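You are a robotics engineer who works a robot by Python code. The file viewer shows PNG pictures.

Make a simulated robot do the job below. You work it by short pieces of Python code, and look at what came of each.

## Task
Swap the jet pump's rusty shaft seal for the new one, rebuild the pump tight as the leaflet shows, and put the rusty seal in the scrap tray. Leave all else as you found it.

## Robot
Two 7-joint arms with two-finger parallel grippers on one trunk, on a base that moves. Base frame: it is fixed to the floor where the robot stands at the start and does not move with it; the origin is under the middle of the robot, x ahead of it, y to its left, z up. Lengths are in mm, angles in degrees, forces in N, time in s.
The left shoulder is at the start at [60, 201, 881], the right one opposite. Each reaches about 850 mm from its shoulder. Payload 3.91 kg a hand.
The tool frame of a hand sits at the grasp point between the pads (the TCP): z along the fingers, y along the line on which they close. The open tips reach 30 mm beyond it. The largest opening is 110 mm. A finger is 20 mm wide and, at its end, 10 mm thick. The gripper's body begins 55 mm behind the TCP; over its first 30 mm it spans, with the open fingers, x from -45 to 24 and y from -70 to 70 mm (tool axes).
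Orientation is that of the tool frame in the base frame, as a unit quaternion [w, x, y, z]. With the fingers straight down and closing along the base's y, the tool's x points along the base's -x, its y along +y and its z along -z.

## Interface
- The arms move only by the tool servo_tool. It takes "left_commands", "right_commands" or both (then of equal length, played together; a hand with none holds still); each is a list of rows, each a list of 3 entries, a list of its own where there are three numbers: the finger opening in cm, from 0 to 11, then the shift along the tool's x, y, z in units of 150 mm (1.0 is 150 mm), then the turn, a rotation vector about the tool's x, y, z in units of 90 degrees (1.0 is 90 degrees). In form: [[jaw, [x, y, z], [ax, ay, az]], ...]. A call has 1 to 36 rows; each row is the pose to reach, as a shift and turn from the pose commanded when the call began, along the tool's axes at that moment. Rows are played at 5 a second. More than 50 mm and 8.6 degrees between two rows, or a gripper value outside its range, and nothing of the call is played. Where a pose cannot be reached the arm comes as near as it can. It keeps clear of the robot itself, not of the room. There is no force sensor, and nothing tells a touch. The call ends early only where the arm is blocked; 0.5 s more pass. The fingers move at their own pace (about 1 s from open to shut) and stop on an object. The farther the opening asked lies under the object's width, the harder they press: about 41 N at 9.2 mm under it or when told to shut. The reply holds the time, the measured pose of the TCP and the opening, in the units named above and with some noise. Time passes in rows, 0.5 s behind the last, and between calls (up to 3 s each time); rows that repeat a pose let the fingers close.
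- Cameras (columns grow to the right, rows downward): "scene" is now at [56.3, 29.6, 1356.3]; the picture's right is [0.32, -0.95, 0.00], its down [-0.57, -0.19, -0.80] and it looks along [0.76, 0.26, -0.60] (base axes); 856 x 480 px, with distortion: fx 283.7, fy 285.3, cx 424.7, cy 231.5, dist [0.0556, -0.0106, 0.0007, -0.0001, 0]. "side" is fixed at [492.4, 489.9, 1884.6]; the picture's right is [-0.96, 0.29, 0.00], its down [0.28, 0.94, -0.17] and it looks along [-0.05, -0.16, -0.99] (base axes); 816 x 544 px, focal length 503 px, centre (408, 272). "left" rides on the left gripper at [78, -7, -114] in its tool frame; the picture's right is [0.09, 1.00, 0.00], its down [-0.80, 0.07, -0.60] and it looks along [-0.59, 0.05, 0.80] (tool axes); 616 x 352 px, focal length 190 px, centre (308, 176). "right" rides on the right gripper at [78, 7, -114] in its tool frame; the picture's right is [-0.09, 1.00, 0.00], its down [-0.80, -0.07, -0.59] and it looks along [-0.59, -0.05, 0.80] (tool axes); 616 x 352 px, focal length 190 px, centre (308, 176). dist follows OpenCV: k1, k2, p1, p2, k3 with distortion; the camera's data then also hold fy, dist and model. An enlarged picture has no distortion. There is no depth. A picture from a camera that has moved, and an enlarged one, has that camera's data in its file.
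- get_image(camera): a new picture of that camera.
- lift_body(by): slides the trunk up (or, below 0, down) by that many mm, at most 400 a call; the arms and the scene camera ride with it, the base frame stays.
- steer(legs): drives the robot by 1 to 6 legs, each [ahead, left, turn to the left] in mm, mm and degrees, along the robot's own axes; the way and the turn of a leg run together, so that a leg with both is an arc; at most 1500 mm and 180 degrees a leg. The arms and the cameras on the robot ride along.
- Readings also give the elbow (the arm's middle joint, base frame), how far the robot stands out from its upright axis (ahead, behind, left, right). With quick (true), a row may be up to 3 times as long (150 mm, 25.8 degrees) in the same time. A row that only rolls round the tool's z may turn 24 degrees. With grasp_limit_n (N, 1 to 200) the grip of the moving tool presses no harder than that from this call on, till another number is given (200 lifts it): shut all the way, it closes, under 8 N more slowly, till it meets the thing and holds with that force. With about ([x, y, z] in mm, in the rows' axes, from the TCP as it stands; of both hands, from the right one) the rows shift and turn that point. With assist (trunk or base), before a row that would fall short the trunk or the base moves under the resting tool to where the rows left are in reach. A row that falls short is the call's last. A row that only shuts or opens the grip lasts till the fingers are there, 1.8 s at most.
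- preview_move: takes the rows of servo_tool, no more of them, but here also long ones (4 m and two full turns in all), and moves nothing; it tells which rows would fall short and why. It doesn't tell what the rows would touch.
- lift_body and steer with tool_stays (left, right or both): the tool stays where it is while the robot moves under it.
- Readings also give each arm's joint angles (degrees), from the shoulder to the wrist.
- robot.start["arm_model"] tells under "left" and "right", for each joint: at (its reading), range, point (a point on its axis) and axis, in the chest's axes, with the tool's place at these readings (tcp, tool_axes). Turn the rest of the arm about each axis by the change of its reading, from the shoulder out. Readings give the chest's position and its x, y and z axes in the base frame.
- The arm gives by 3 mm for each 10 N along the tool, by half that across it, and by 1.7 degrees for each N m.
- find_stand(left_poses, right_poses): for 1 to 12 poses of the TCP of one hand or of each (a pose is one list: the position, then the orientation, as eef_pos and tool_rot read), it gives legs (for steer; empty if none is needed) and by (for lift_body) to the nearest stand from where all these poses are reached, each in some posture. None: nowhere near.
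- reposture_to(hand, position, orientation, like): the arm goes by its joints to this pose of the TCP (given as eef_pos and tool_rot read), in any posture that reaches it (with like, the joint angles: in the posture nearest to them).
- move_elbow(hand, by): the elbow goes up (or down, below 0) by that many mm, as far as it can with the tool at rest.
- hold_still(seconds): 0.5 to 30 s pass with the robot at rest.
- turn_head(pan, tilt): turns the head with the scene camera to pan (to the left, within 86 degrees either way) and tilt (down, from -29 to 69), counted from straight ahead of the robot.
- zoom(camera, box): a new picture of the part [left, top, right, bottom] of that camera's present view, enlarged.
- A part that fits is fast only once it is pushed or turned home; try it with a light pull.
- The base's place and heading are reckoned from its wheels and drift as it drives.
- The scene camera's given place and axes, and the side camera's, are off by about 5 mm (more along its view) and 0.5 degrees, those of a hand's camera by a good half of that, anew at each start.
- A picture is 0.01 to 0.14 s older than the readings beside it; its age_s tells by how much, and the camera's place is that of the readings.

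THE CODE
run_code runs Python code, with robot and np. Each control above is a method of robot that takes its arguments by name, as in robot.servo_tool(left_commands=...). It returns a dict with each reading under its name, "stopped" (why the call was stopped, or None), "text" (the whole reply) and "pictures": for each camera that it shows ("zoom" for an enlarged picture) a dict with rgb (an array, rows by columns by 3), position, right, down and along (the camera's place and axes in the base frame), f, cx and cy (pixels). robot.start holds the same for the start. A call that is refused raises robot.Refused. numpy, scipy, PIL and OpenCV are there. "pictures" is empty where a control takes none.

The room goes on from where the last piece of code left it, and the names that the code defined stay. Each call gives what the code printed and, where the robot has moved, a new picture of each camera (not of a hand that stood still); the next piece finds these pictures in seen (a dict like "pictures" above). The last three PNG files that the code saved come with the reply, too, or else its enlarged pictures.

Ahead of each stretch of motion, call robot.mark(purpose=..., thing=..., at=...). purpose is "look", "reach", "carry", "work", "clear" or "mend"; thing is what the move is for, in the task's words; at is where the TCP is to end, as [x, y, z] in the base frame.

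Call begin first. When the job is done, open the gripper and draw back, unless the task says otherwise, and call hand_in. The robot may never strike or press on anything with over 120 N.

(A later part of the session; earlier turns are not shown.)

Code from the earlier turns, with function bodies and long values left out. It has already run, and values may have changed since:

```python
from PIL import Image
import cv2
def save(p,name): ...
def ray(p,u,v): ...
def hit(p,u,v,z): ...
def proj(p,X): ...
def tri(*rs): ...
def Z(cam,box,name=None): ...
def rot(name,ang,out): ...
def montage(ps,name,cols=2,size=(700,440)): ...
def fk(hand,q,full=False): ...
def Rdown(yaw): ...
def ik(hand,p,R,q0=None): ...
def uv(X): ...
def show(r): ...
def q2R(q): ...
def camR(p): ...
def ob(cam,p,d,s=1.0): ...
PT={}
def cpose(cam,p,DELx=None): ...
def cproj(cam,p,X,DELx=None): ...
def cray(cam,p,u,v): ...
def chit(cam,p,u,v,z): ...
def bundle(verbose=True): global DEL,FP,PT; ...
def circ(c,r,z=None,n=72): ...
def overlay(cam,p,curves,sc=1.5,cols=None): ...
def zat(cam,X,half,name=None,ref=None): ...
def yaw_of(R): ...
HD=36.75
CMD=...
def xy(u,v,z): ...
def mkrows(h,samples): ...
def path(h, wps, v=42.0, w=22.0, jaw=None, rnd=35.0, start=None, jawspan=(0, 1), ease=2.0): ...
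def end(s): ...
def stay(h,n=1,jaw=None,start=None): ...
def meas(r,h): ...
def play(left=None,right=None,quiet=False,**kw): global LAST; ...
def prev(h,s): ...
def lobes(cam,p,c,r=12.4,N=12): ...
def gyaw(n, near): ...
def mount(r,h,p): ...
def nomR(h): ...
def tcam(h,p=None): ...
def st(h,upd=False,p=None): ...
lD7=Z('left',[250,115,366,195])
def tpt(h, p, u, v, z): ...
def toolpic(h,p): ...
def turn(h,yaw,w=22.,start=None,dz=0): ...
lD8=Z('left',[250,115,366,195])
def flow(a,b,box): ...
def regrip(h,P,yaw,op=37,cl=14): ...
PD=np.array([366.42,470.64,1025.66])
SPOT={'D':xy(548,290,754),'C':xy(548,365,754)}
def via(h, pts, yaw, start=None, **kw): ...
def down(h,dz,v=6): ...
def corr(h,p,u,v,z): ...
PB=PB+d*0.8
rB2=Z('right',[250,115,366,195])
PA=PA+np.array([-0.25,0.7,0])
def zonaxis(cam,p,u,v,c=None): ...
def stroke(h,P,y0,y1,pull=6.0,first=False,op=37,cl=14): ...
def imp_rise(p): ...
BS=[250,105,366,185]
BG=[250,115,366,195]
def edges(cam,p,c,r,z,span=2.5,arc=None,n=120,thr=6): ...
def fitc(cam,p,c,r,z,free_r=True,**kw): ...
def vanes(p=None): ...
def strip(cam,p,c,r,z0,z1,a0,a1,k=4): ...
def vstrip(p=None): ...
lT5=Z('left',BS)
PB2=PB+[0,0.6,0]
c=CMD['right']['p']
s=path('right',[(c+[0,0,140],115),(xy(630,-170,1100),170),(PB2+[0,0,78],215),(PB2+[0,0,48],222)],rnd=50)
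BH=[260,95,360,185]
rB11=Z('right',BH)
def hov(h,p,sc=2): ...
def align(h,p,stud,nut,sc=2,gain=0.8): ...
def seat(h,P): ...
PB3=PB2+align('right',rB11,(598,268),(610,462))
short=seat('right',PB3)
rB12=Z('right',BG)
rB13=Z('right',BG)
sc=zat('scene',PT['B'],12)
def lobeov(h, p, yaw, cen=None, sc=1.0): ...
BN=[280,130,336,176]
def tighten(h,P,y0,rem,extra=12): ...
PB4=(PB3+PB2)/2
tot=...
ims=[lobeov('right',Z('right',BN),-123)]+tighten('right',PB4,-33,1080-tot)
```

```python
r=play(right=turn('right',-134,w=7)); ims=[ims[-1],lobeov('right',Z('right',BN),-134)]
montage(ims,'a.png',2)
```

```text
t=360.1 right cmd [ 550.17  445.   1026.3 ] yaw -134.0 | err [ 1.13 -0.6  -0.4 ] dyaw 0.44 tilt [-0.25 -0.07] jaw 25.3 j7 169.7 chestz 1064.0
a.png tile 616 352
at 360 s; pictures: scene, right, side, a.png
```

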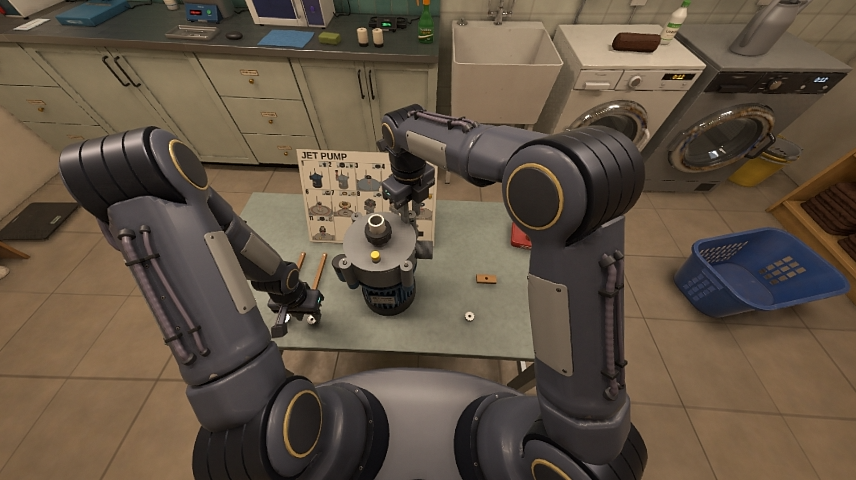

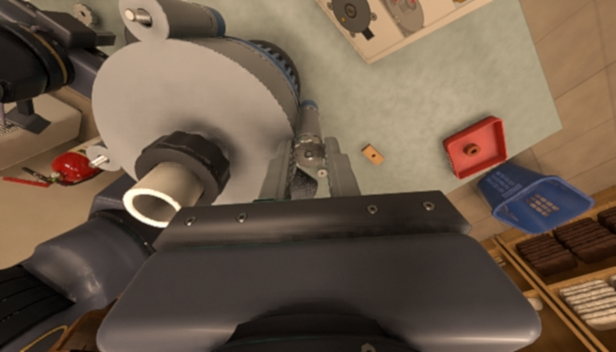

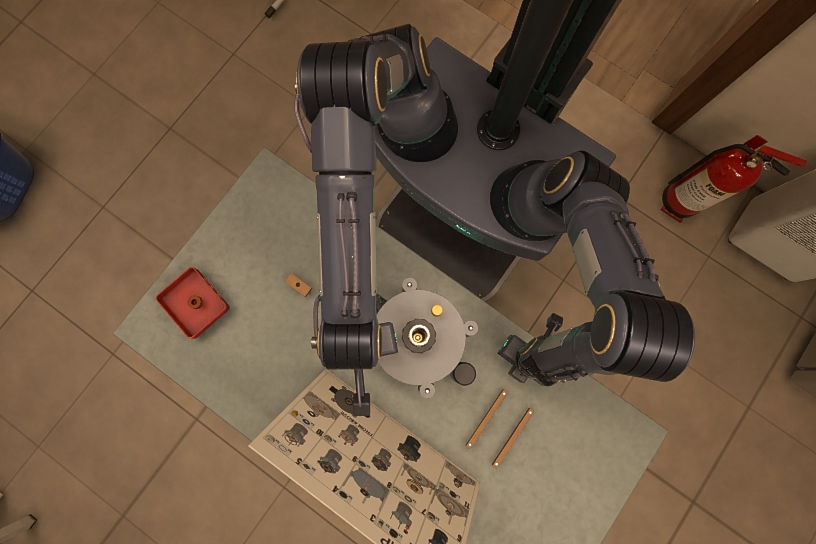

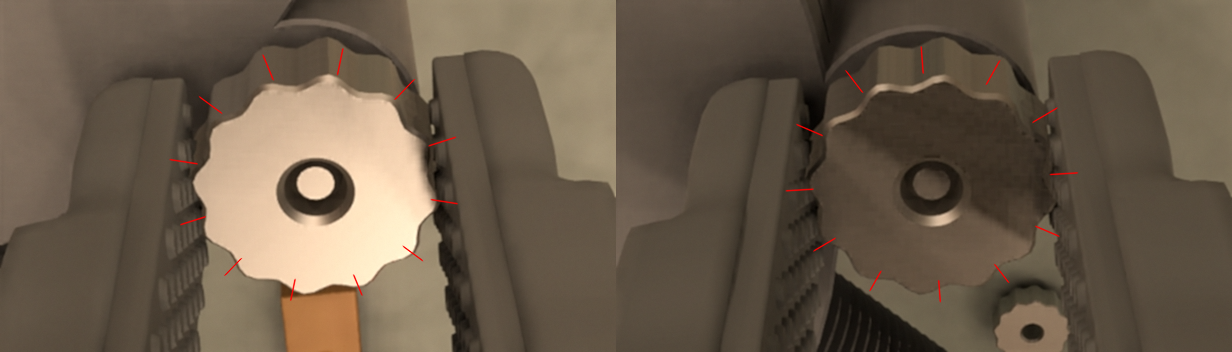

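```python
r=play(right=regrip('right',PB4+[0,0,0.1],-53),quiet=True); ims=[lobeov('right',Z('right',BN),-53)]
r=play(right=turn('right',-88,w=7)); ims+=[lobeov('right',Z('right',BN),-88)]
montage(ims,'a.png',2)
```

```text
t=364.5 right cmd [ 550.17  445.   1026.3 ] yaw -88.0 | err [ 0.53  0.6  -2.  ] dyaw 0.17 tilt [ 0.06 -0.41] jaw 25.0 j7 128.8 chestz 1064.3
a.png tile 616 352
at 365 s; pictures: scene, right, side, a.png
```

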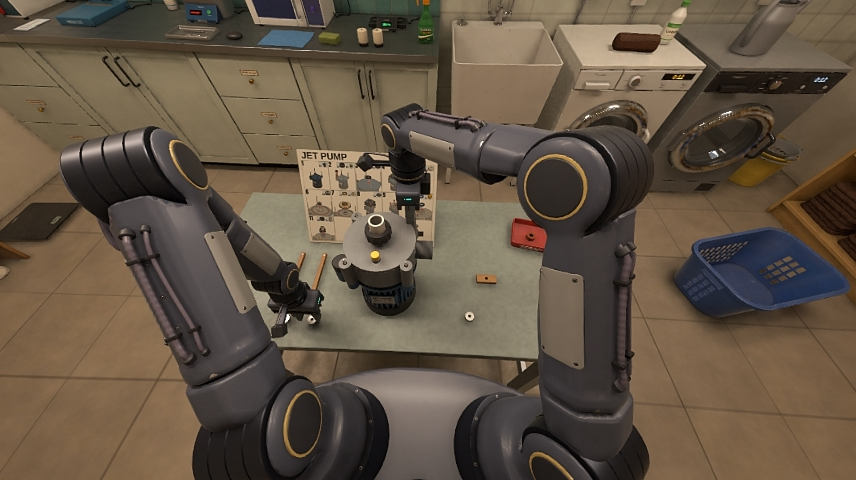

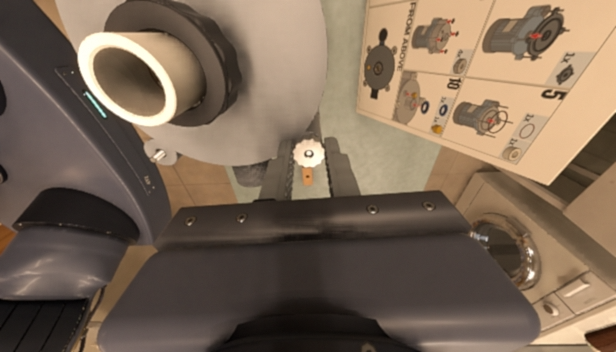

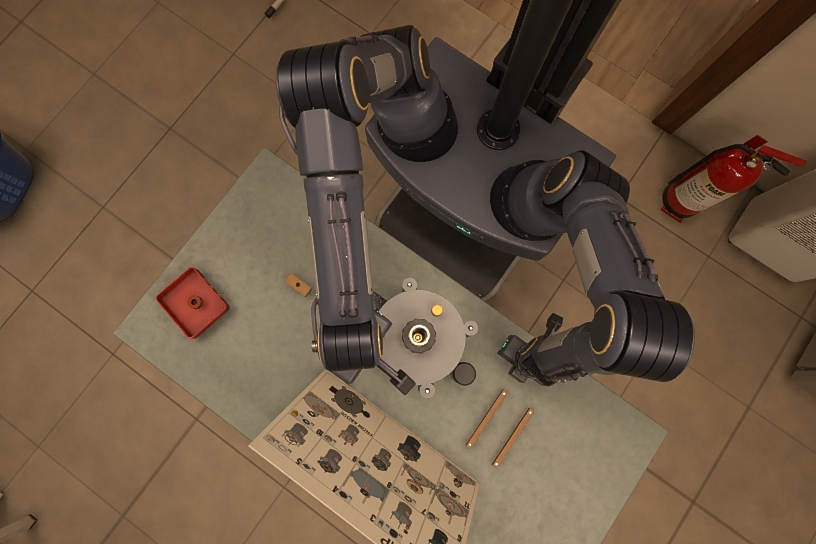

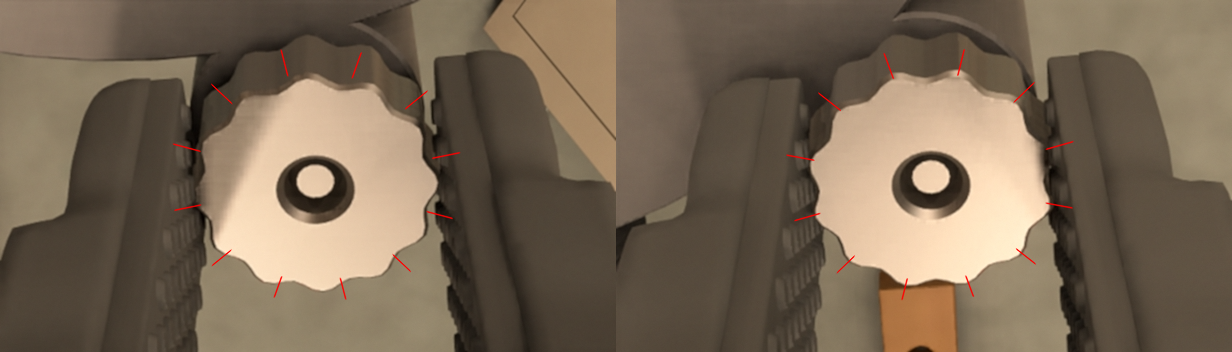

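```python
lT6=Z('left',BS); sh,_=flow(lT5,lT6,(225,95,360,240)); print(sh)
d=corr('left',lT6,380/1.3+sh[0],234/1.3+sh[1],42.3)
PDt=SPOT['D']+d*0.8-[0,0,0.4]
robot.mark(purpose='reach',thing='near left thumb nut',at=list(PDt))
sl=path('left',[(PDt,0)],v=8,ease=1)
r=play(left=sl,right=stay('right',1,jaw=38)); lT7=Z('left',BG)
r=play(left=stay('left',1,jaw=14)); lT8=Z('left',BG)
robot.mark(purpose='carry',thing='near left thumb nut',at=list(PD+[0,0,3]))
c=CMD['right']['p']; T=SPOT['A']
sr=path('right',[(c+[0,0,40],-75),(xy(600,-150,1050),20),(np.r_[T[:2],900],70),(T+[0,0,20],90)],rnd=55)
c=CMD['left']['p']
sl=path('left',[(c+[0,0,120],15),(xy(550,280,1090),85),(PD+[0,0,78],130),(PD+[0,0,48],140)],rnd=50)
sl=stay('left',max(0,len(sr)-len(sl)))+sl; print(len(sl),len(sr))
r=play(left=sl,right=sr); lD20=Z('left',BH); dB=Z('side',[350,330,380,360])
montage([hov('left',lD20,1.6),lT8],'a.png',2)
```

```text
[-2.64  0.42]
tool [-0.85 -1.41 42.3 ] base [ 1.52 -0.63  0.  ]
t=366.3 left cmd [259.44 563.17 754.6 ] yaw 0.0 | err [ 0.06 -0.67  0.4 ] dyaw -0.03 tilt [-0.14  0.07] jaw 37.6 j7 7.8 chestz 1064.3
t=366.3 right cmd [ 550.17  445.   1026.3 ] yaw -88.0 | err [-0.07  0.6  -0.1 ] dyaw -0.04 tilt [ 0.   -0.26] jaw 38.2 j7 129.0 chestz 1064.3
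t=367.3 left cmd [259.44 563.17 754.6 ] yaw 0.0 | err [-0.44 -0.27  0.6 ] dyaw -0.03 tilt [-0.14  0.07] jaw 25.3 j7 7.7 chestz 1064.4
24 24
t=373.1 left cmd [ 366.42  470.64 1073.66] yaw 140.0 | err [ 0.28 -0.64  1.04] dyaw 0.04 tilt [ 0.22 -0.24] jaw 25.3 j7 165.1 chestz 1063.6
t=373.1 right cmd [543.53 227.99 774.8 ] yaw 90.0 | err [0.07 0.41 0.2 ] dyaw 0.02 tilt [-0.05 -0.1 ] jaw 38.2 j7 -9.7 chestz 1063.6
a.png tile 986 563
at 373 s; pictures: scene, right, left, side, a.png
```

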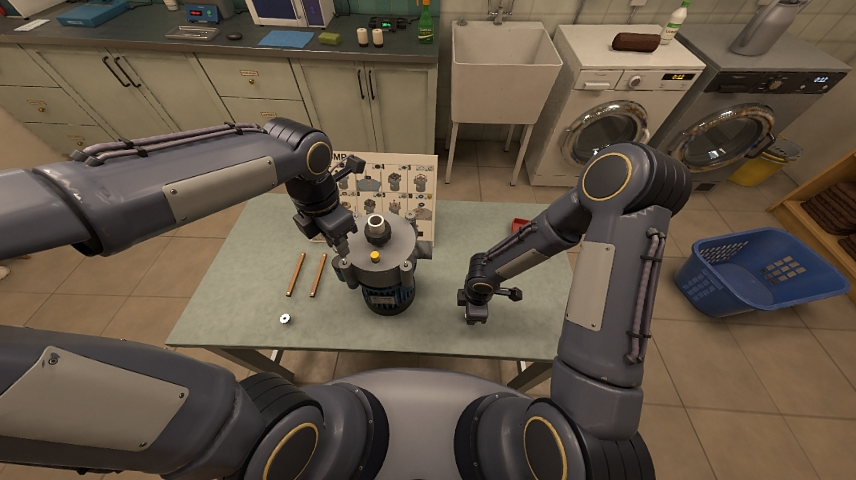

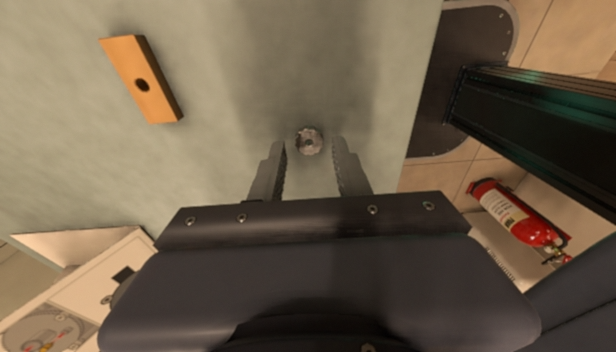

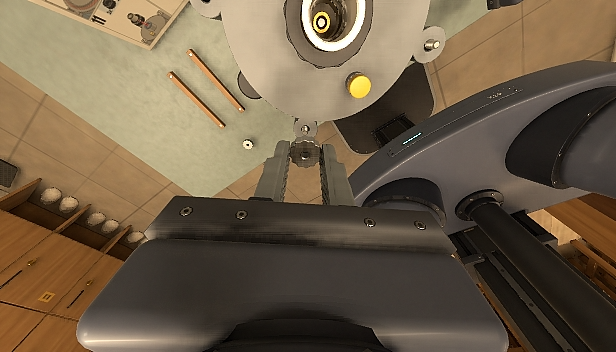

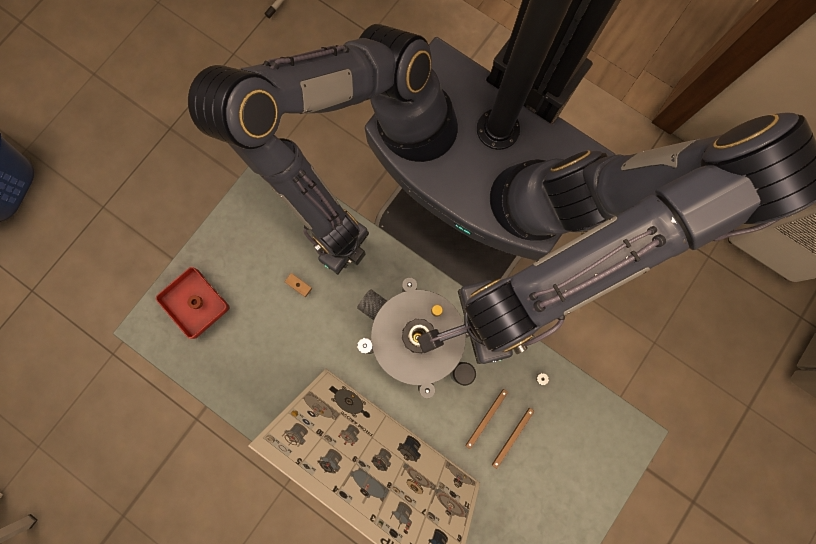

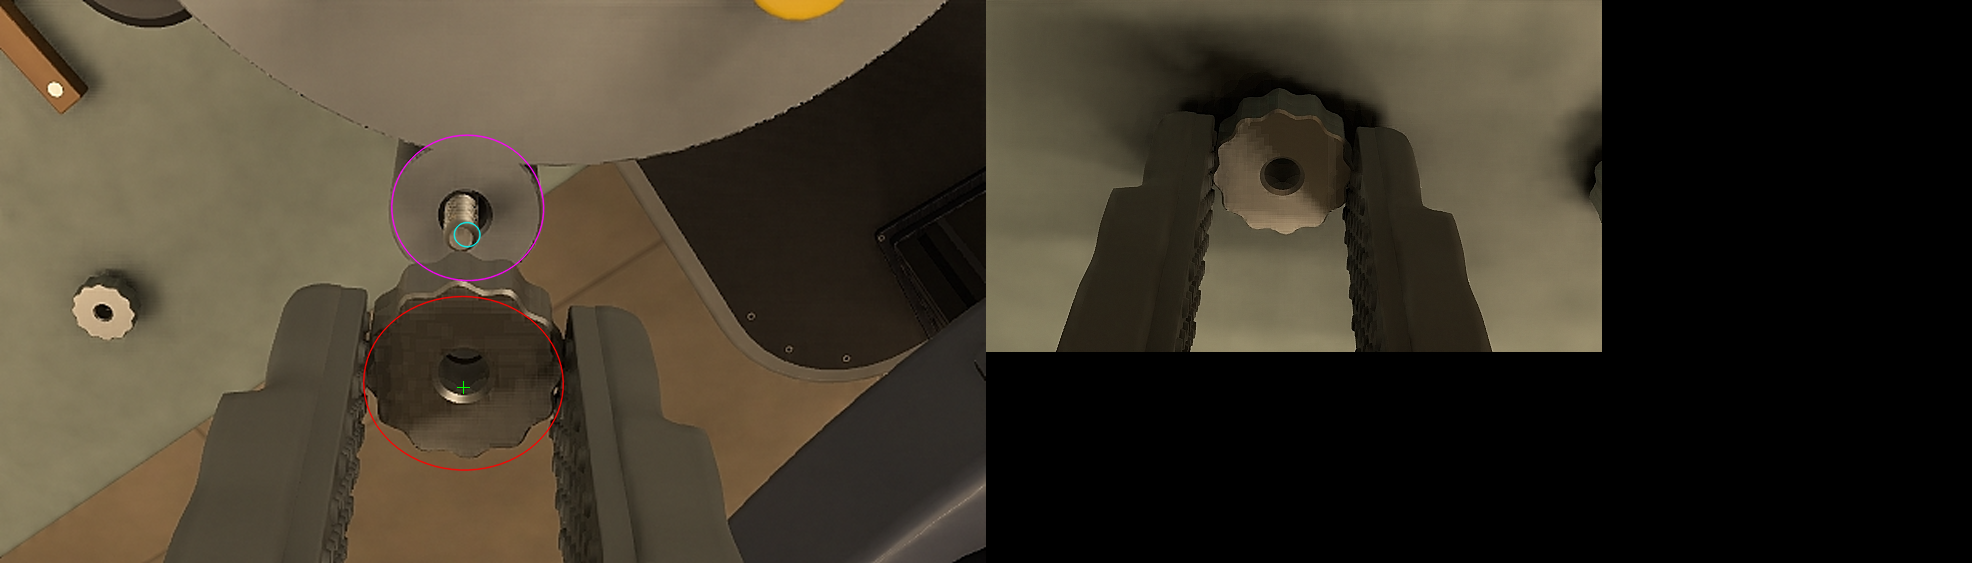

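```python
PD3=PD+align('left',lD20,(461.5,238),(464,375),sc=1.6)
robot.mark(purpose='work',thing='near left thumb nut',at=list(PD3))
short=seat('left',PD3); ims=[Z('left',BN)]
if short<5:
    stroke('left',PD3,0,-187,pull=-0.4,first=True); ims.append(Z('left',BN))
    print(LAST['left_joint angles'])
montage(ims,'a.png',2)
```

```text
stud [-0.78 -0.74 71.36] nut [ 1.76  0.02 21.7 ] base [-2.49  0.9   0.  ]
t=375.5 left cmd [ 364.43  471.36 1026.16] yaw 140.0 | err [ 0.37 -0.76  4.04] dyaw 0.04 tilt [ 0.11 -0.23] jaw 25.3 j7 165.2 chestz 1063.8
short by 2.7 (2.5 expected)
stroke left t=379.1 jaw 25.3->25.3 rise -0.1 z 1030.1 err [ 0.27 -0.76  4.34] dyaw 0.05 j7 -157.4
[2.8, 8.6, 19.1, 117.3, -24.8, 62.8, -157.4]
a.png tile 616 352
at 379 s; pictures: scene, left, side, a.png
```

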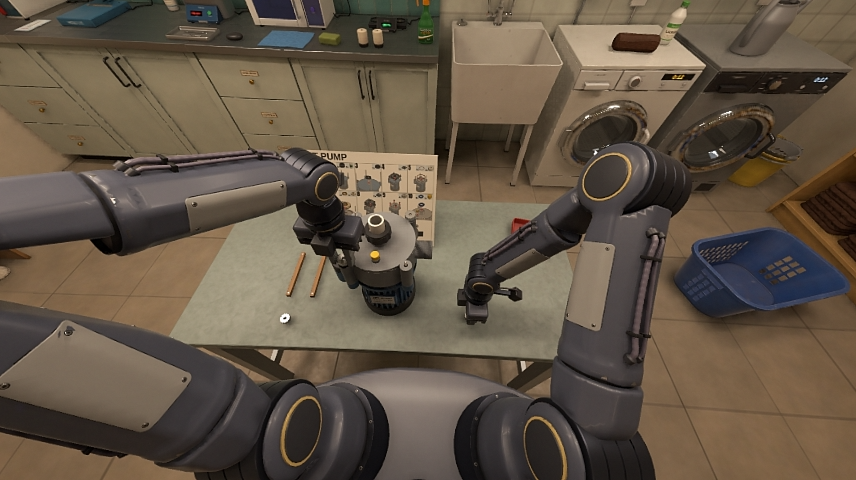

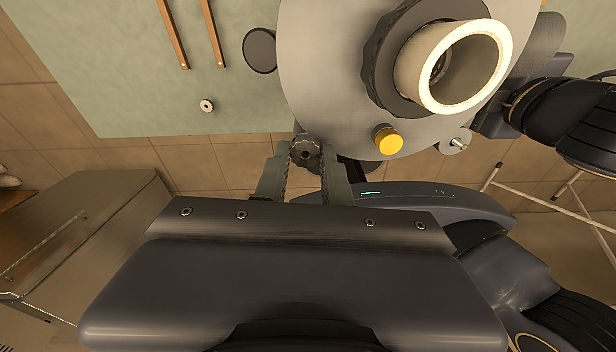

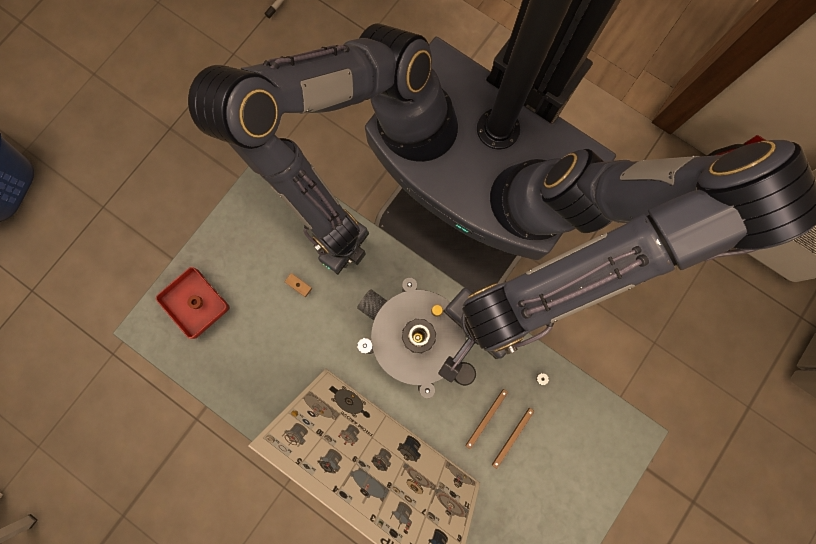

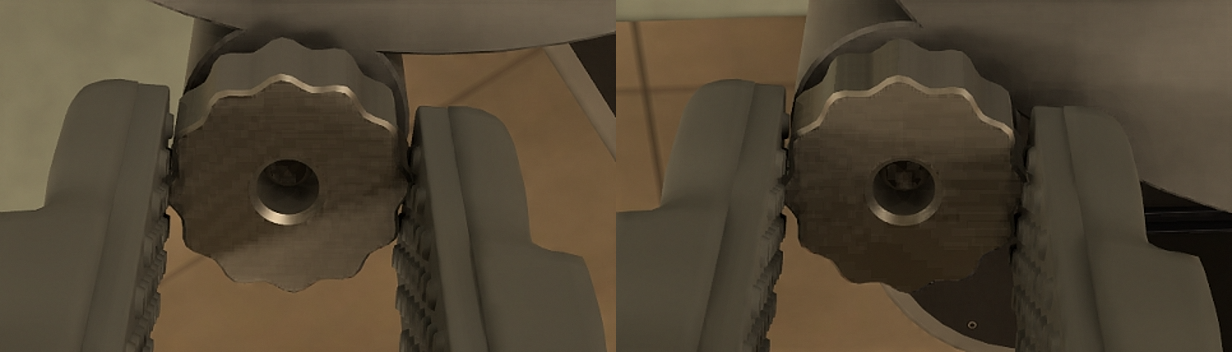

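```python
PD4=PD+[-0.3,0.1,0]
ims=[]
stroke('left',PD4+[0,0,2.7],143,-187,pull=-1.2); ims.append(Z('left',BN))
stroke('left',PD4+[0,0,1.8],143,-187,pull=-1.2); ims.append(Z('left',BN))
def bn_from_bg(p,h):
    # the same field as BN, cut from an older BG picture
    q=ims[-1]; s=q['f']/p['f']; M=np.array([[s,0,q['cx']-s*p['cx']],[0,s,q['cy']-s*p['cy']]]); return cv2.warpAffine(p['rgb'],M,(616,352),flags=cv2.INTER_CUBIC)
gam=lambda a:(255*(np.asarray(a['rgb'] if isinstance(a,dict) else a)/255.)**0.6).astype(np.uint8)
montage([gam(ims[0]),gam(ims[1]),gam(bn_from_bg(lD7,'left')),gam(bn_from_bg(lD8,'left'))],'a.png',2)
```

```text
stroke left t=387.9 jaw 24.0->24.0 rise -0.4 z 1030.3 err [0.78 0.16 3.14] dyaw -0.20 j7 -157.5
stroke left t=396.5 jaw 25.4->25.5 rise 0.5 z 1028.0 err [-0.12 -0.24  1.74] dyaw -0.09 j7 -157.5
a.png tile 616 352
at 397 s; pictures: scene, side, a.png
```

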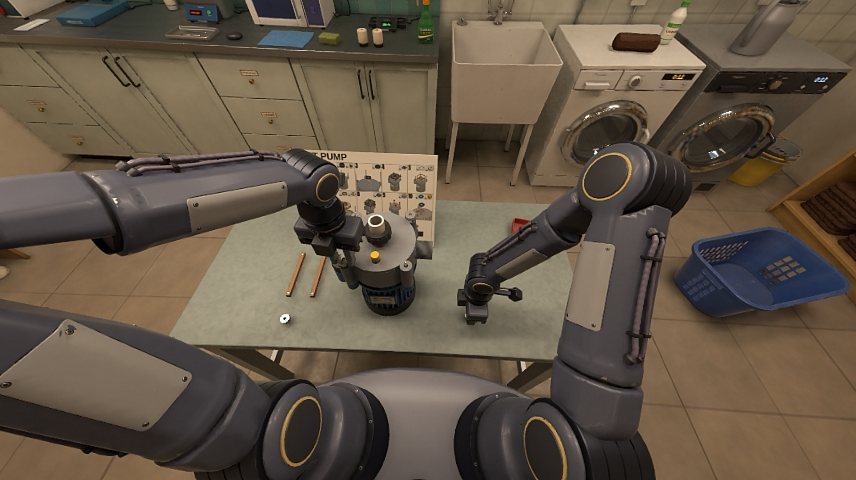

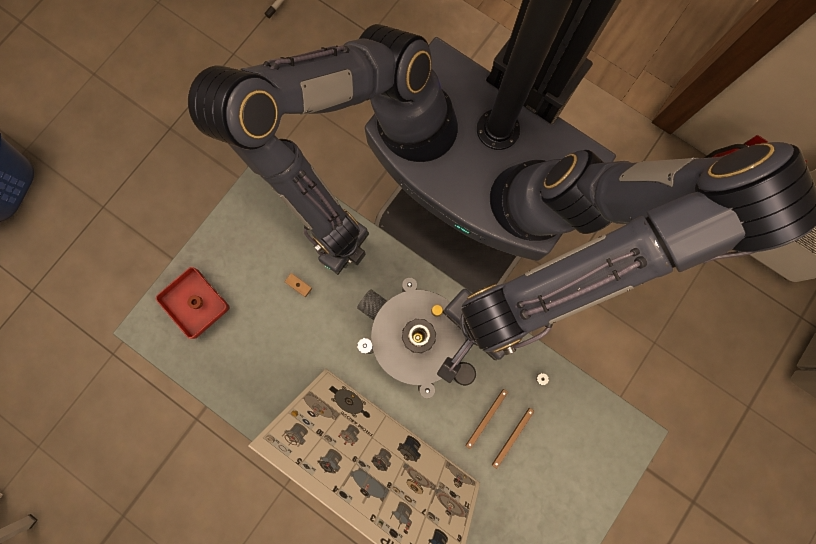

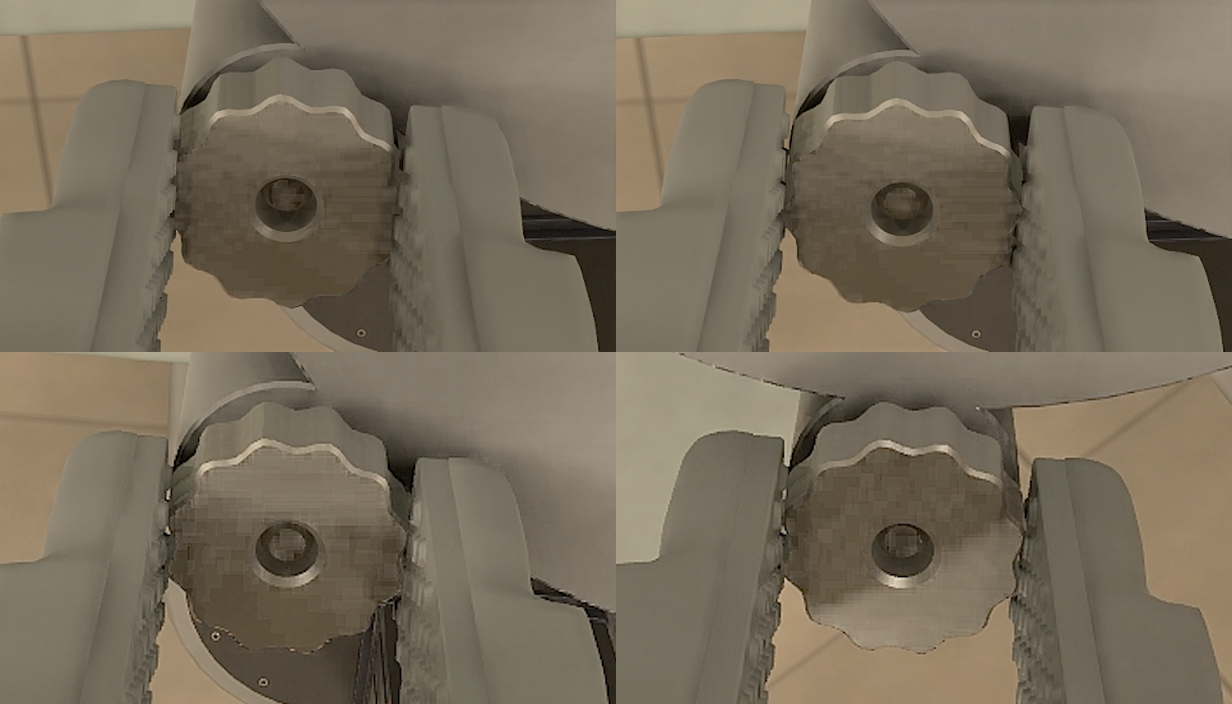

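```python
PD4=PD+[-0.9,0.1,0]
r=play(left=regrip('left',PD4+[0,0,0.9],143),quiet=True); ims=[lobeov('left',Z('left',BN),143)]
s=turn('left',-145,w=23.5,dz=-0.9); s+=turn('left',-188,w=8,start=end(s))
r=play(left=s); ims+=[lobeov('left',Z('left',BN),-188)]
montage([gam(i) for i in ims],'a.png',2)
```

```text
t=406.1 left cmd [ 365.52  470.74 1025.66] yaw -188.0 | err [-0.12  0.16  1.24] dyaw 1.05 tilt [0.11 0.03] jaw 24.3 j7 -157.4 chestz 1063.8
a.png tile 616 352
at 406 s; pictures: scene, side, a.png
```

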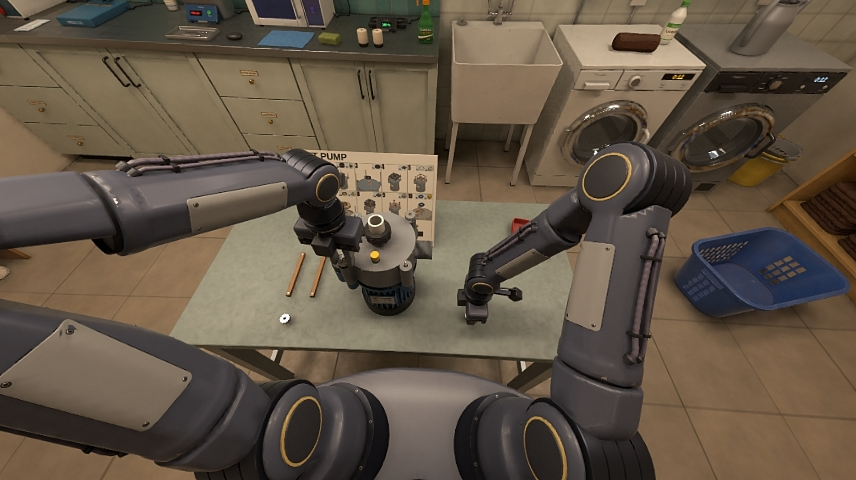

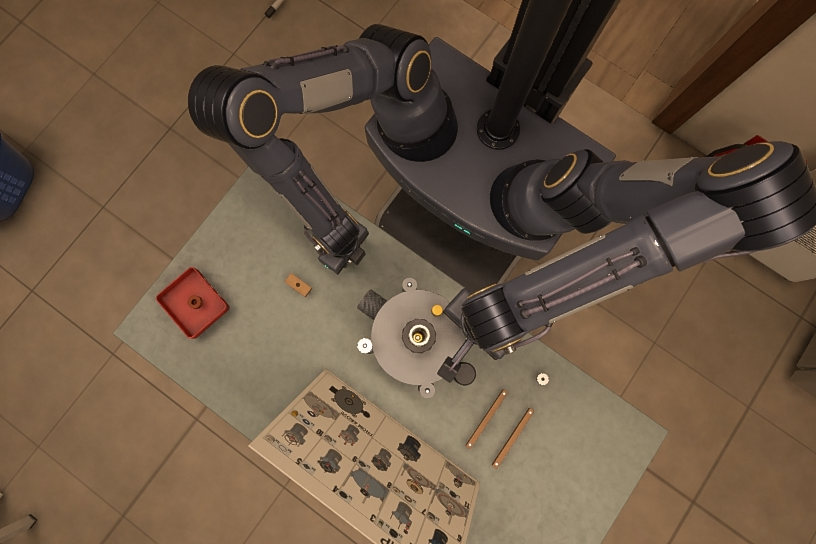

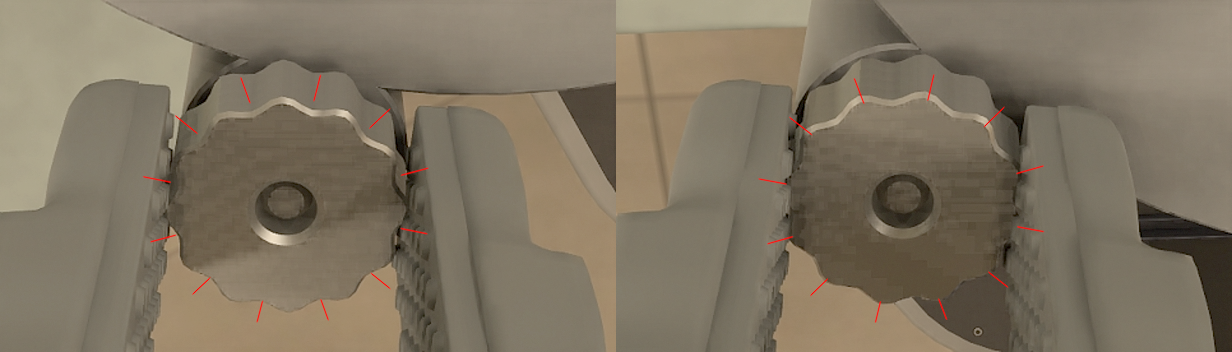

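```python
rA7=Z('right',BS); Image.fromarray(gam(overlay('right',toolpic('right',rA7),[circ([0,0,41.7],13),np.array([0,0,41.7])],2))).save('a.png')
```

```text
at 406 s; pictures: a.png
```

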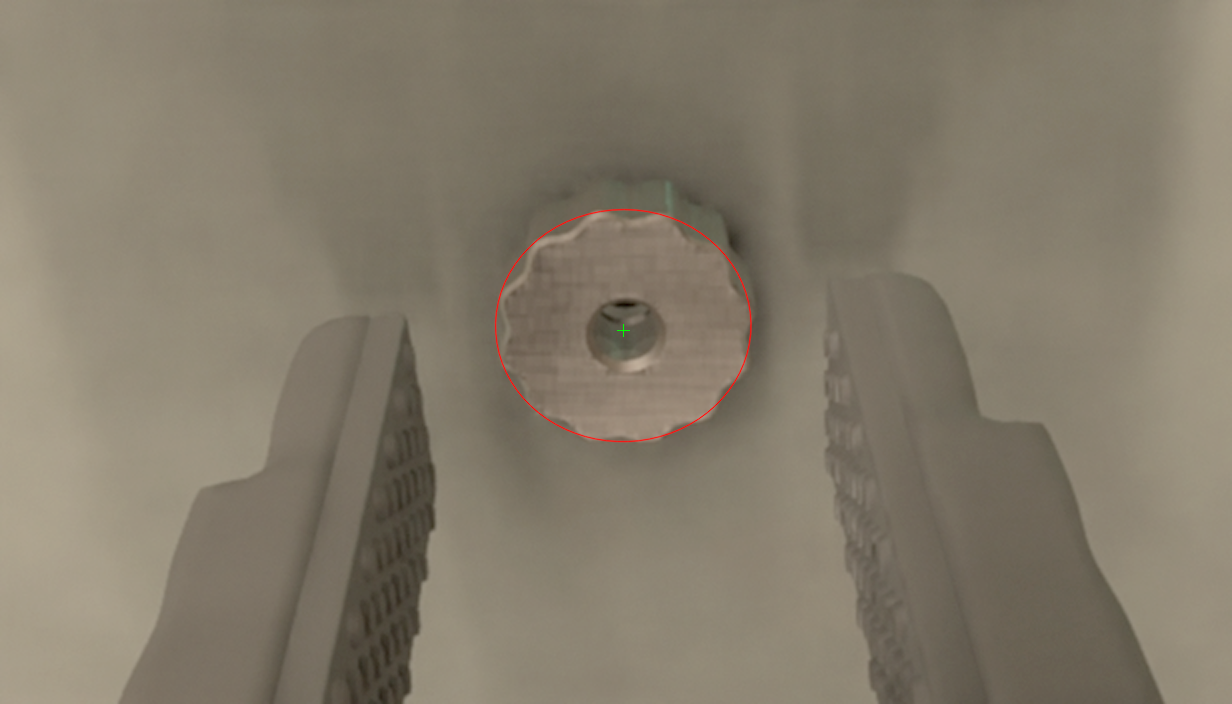

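```python
d=corr('right',rA7,313,167.7,41.7)
PAt=SPOT['A']+d*0.5
robot.mark(purpose='reach',thing='near right thumb nut',at=list(PAt))
r=play(right=path('right',[(PAt,90)],v=8,ease=1),left=stay('left',1,jaw=38))
r=play(right=stay('right',1,jaw=14)); rA8=Z('right',BG)
robot.mark(purpose='carry',thing='near right thumb nut',at=list(PA+[0,0,3]))
c=CMD['left']['p']; T=SPOT['C']
sl=path('left',[(c+[0,0,40],-160),(xy(565,330,1050),-80),(np.r_[T[:2],900],-30),(T+[0,0,20],0)],rnd=55)
c=CMD['right']['p']
sr=path('right',[(c+[0,0,140],112),(xy(572,-135,1095),165),(PA+[0,0,78],245),(PA+[0,0,48],259)],rnd=50)
sr=stay('right',max(0,len(sl)-len(sr)))+sr; print(len(sl),len(sr))
r=play(left=sl,right=sr); rA9=Z('right',BH); lC7=Z('left',BS)
montage([hov('right',rA9,1.5),gam(overlay('left',toolpic('left',lC7),[circ([0,0,41.7],13),np.array([0,0,41.7])],1.5))],'a.png',2)
```

```text
tool [-0.65  0.33 41.7 ] base [-0.65  0.33  0.  ]
t=407.1 left cmd [ 365.52  470.74 1025.66] yaw -188.0 | err [-0.42  0.66  1.04] dyaw 0.07 tilt [-0.22 -0.06] jaw 38.3 j7 -158.4 chestz 1063.8
t=407.1 right cmd [543.2  228.15 754.8 ] yaw 90.0 | err [-1.3  -0.55 -0.5 ] dyaw 0.02 tilt [-0.05 -0.1 ] jaw 38.2 j7 -4.5 chestz 1063.8
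t=407.9 right cmd [543.2  228.15 754.8 ] yaw 90.0 | err [-1.7  -0.45 -0.5 ] dyaw 0.02 tilt [-0.1 -0.2] jaw 23.9 j7 -4.5 chestz 1063.8
24 24
t=413.7 left cmd [212.56 623.18 774.3 ] yaw 0.0 | err [-1.76 -2.08  2.2 ] dyaw -0.13 tilt [ 0.04 -0.11] jaw 38.3 j7 -20.2 chestz 1064.3
t=413.7 right cmd [ 445.93  364.96 1074.2 ] yaw 259.0 | err [-0.13  1.34 -0.8 ] dyaw -0.17 tilt [-0.09 -0.35] jaw 23.9 j7 -172.7 chestz 1064.3
a.png tile 924 528
at 414 s; pictures: scene, right, left, side, a.png
```

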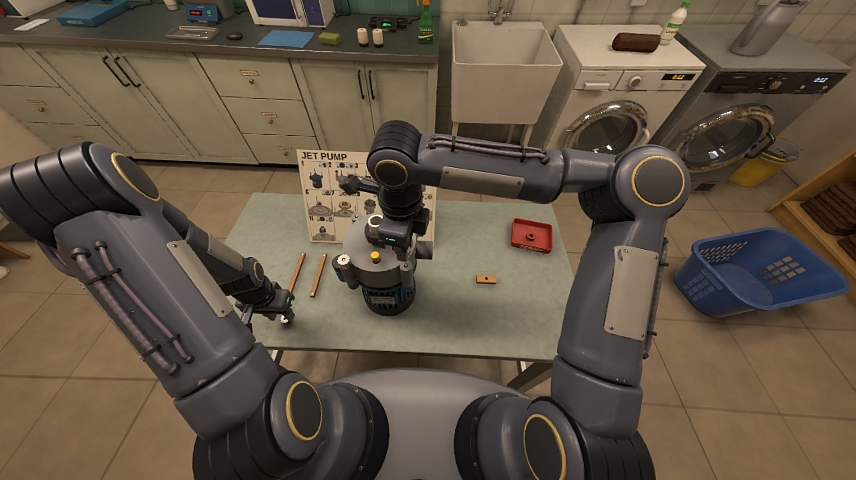

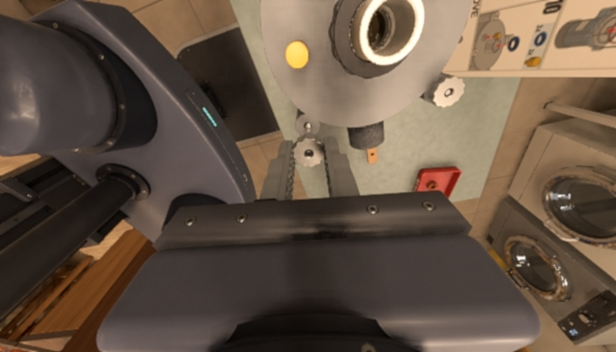

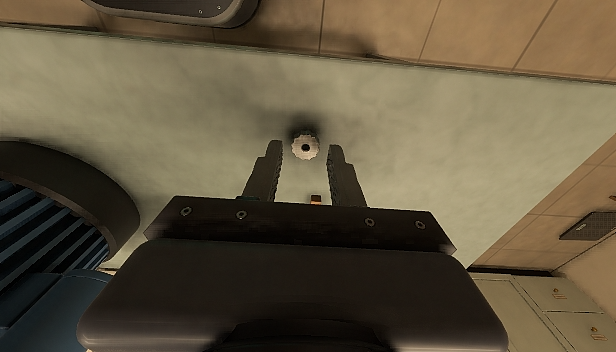

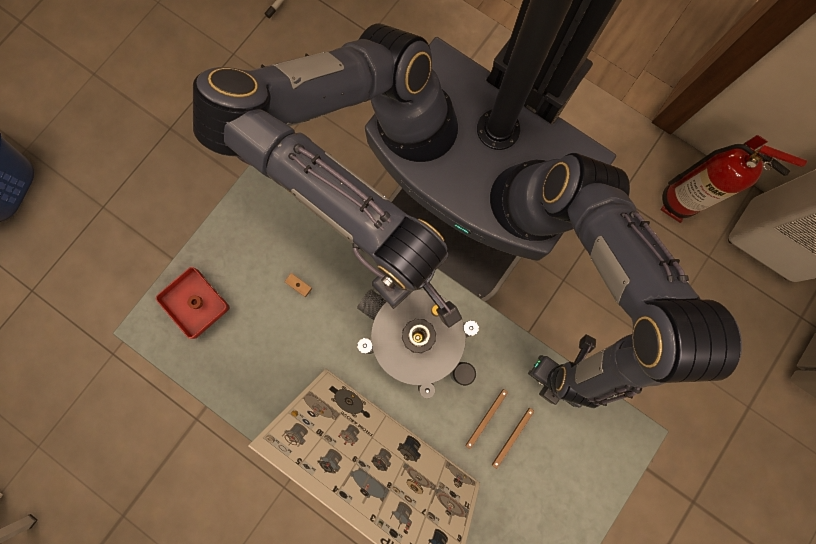

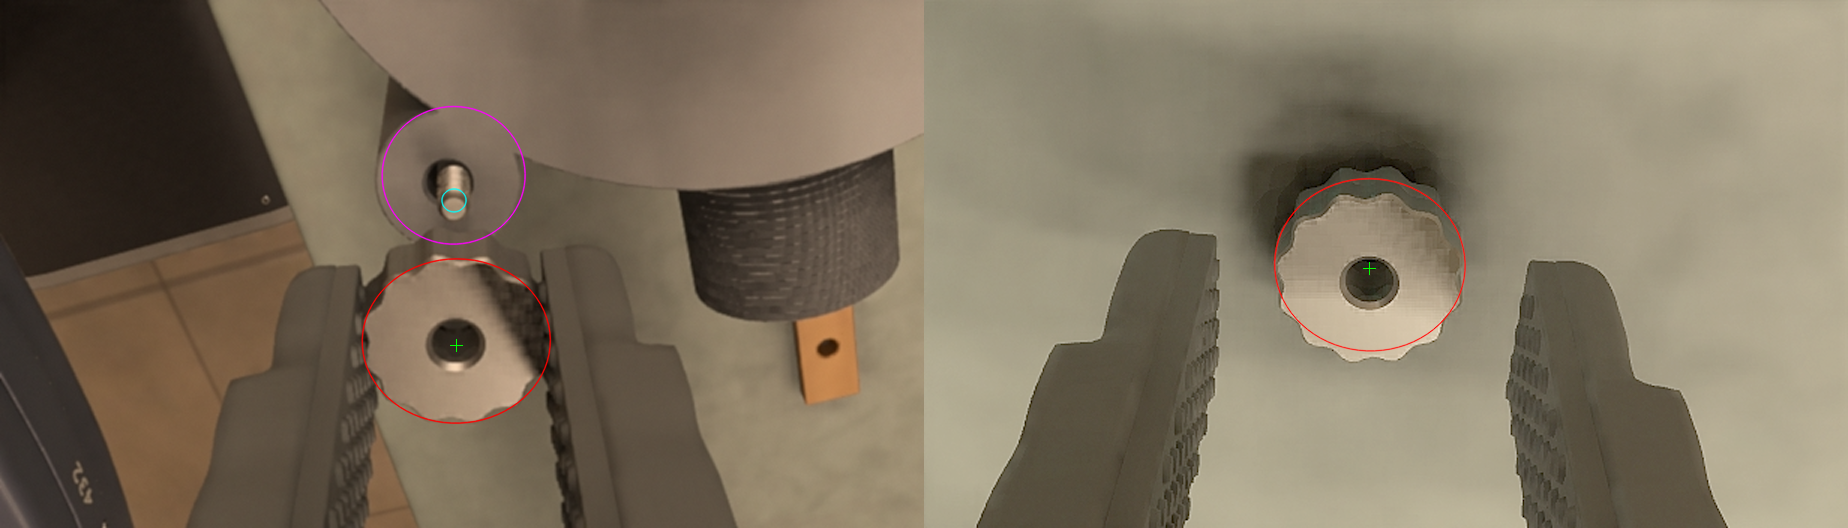

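```python
PA3=PA+align('right',rA9,(453,204),(456,345),sc=1.5)
robot.mark(purpose='work',thing='near right thumb nut',at=list(PA3))
short=seat('right',PA3); ims=[Z('right',BN)]
if short<5:
    stroke('right',PA3,0,-107,pull=-0.7,first=True); ims.append(Z('right',BN))
montage([gam(i) for i in ims],'a.png',2)
```

```text
stud [-0.77 -0.11 71.9 ] nut [-0.1   0.06 21.7 ] base [ 0.14 -0.68  0.  ]
t=416.1 right cmd [ 446.04  364.42 1026.7 ] yaw 259.0 | err [-0.74  1.48  2.4 ] dyaw -0.02 tilt [-0.28 -0.23] jaw 23.9 j7 -170.8 chestz 1064.8
short by 4.0 (2.5 expected)
stroke right t=420.1 jaw 23.9->23.9 rise -0.7 z 1028.4 err [-0.24  0.08  2.4 ] dyaw 0.04 j7 159.7
a.png tile 616 352
at 420 s; pictures: scene, right, side, a.png
```

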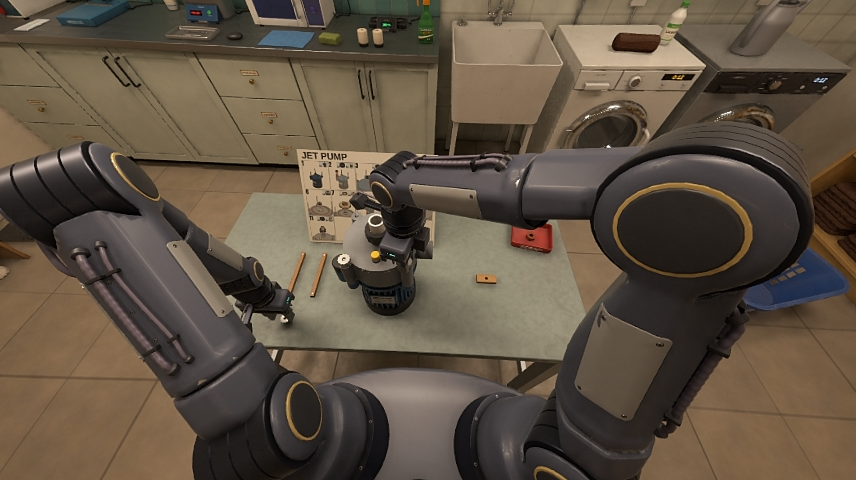

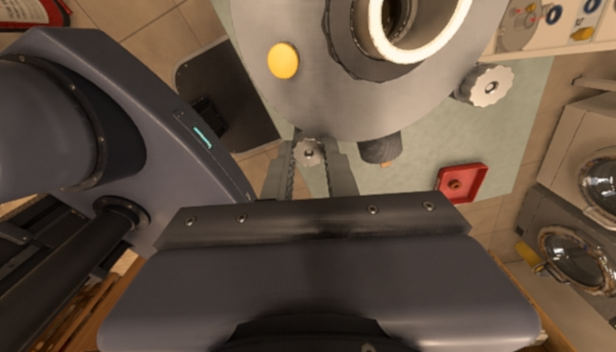

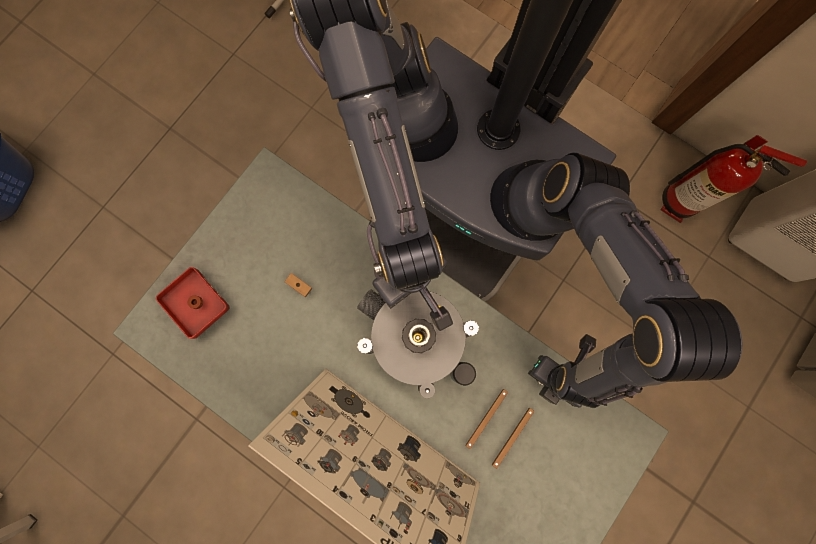

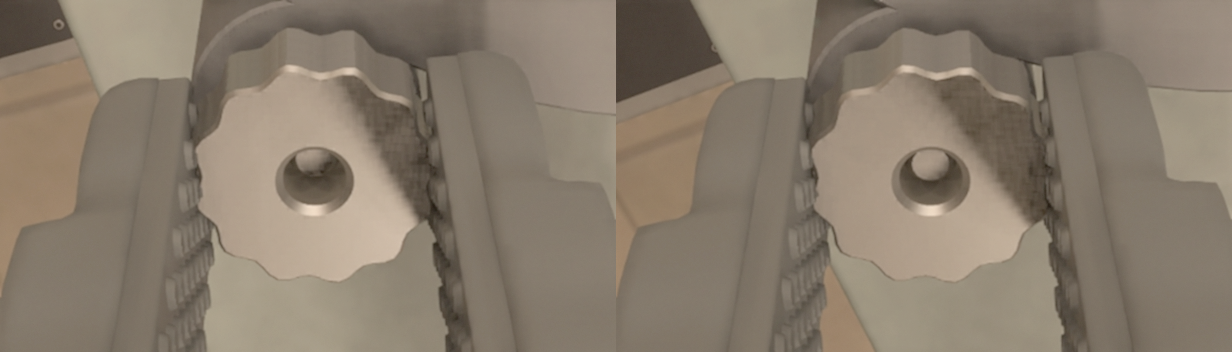

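```python
PA4=(PA3+PA)/2
stroke('right',PA4+[0,0,2.0],256,-110,pull=-1.0)
r=play(right=regrip('right',PA4+[0,0,1.0],256),quiet=True); ims=[lobeov('right',Z('right',BN),256)]
s=turn('right',-85,w=23.5,dz=-1.0); s+=turn('right',-117,w=7,start=end(s))
r=play(right=s); ims+=[lobeov('right',Z('right',BN),-117)]
montage([gam(i) for i in ims],'a.png',2)
```

```text
stroke right t=429.3 jaw 23.9->23.9 rise -0.9 z 1026.7 err [ 0.72 -1.09 -0.5 ] dyaw -0.24 j7 162.5
t=439.8 right cmd [ 445.98  364.69 1026.2 ] yaw -117.0 | err [-1.48  1.01 -0.3 ] dyaw 0.39 tilt [ 0.25 -0.06] jaw 23.9 j7 168.1 chestz 1064.7
a.png tile 616 352
at 440 s; pictures: scene, right, side, a.png
```

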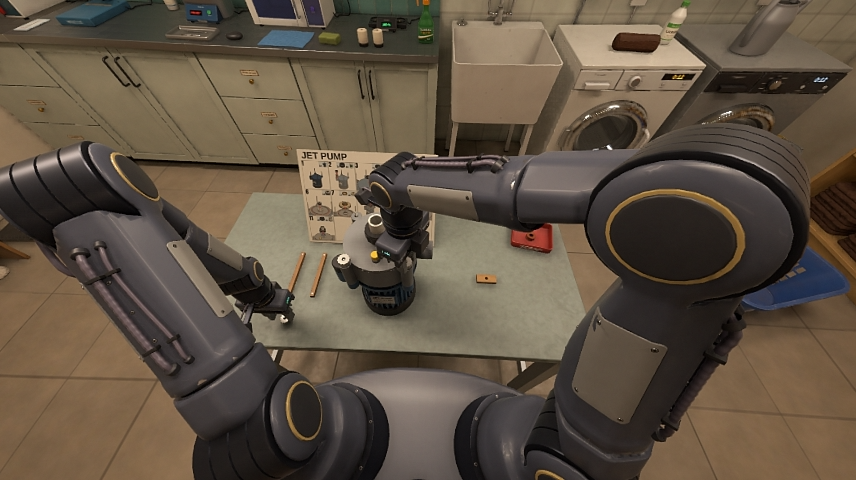

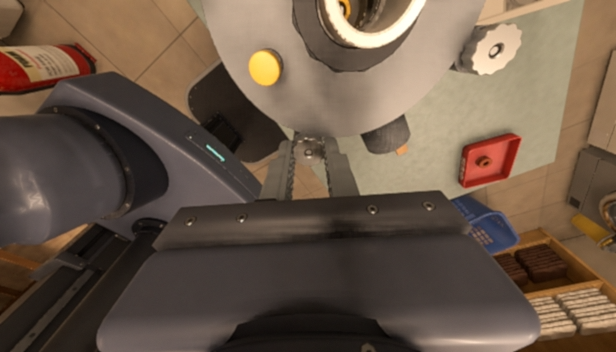

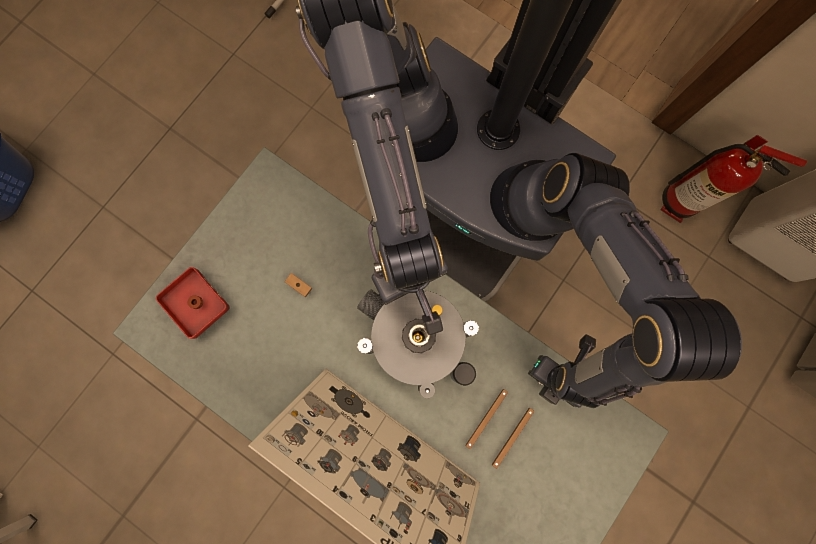

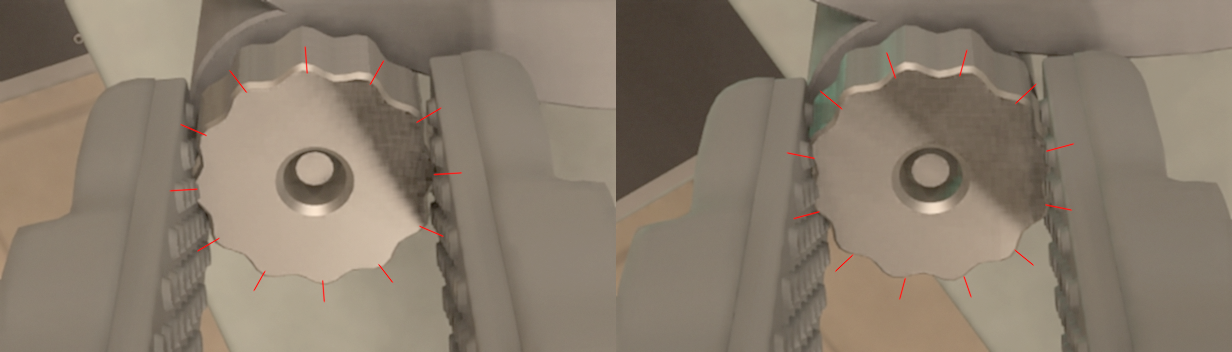

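```python
r=play(right=regrip('right',PA4,-57),quiet=True); ims=[lobeov('right',Z('right',BN),-57)]
r=play(right=turn('right',-95,w=7)); ims+=[lobeov('right',Z('right',BN),-95)]
montage([gam(i) for i in ims],'a.png',2)
```

```text
t=444.5 right cmd [ 445.98  364.69 1026.2 ] yaw -95.0 | err [ 0.02 -0.99 -1.3 ] dyaw 0.51 tilt [0. 0.] jaw 24.2 j7 147.4 chestz 1064.7
a.png tile 616 352
at 444 s; pictures: scene, right, side, a.png
```

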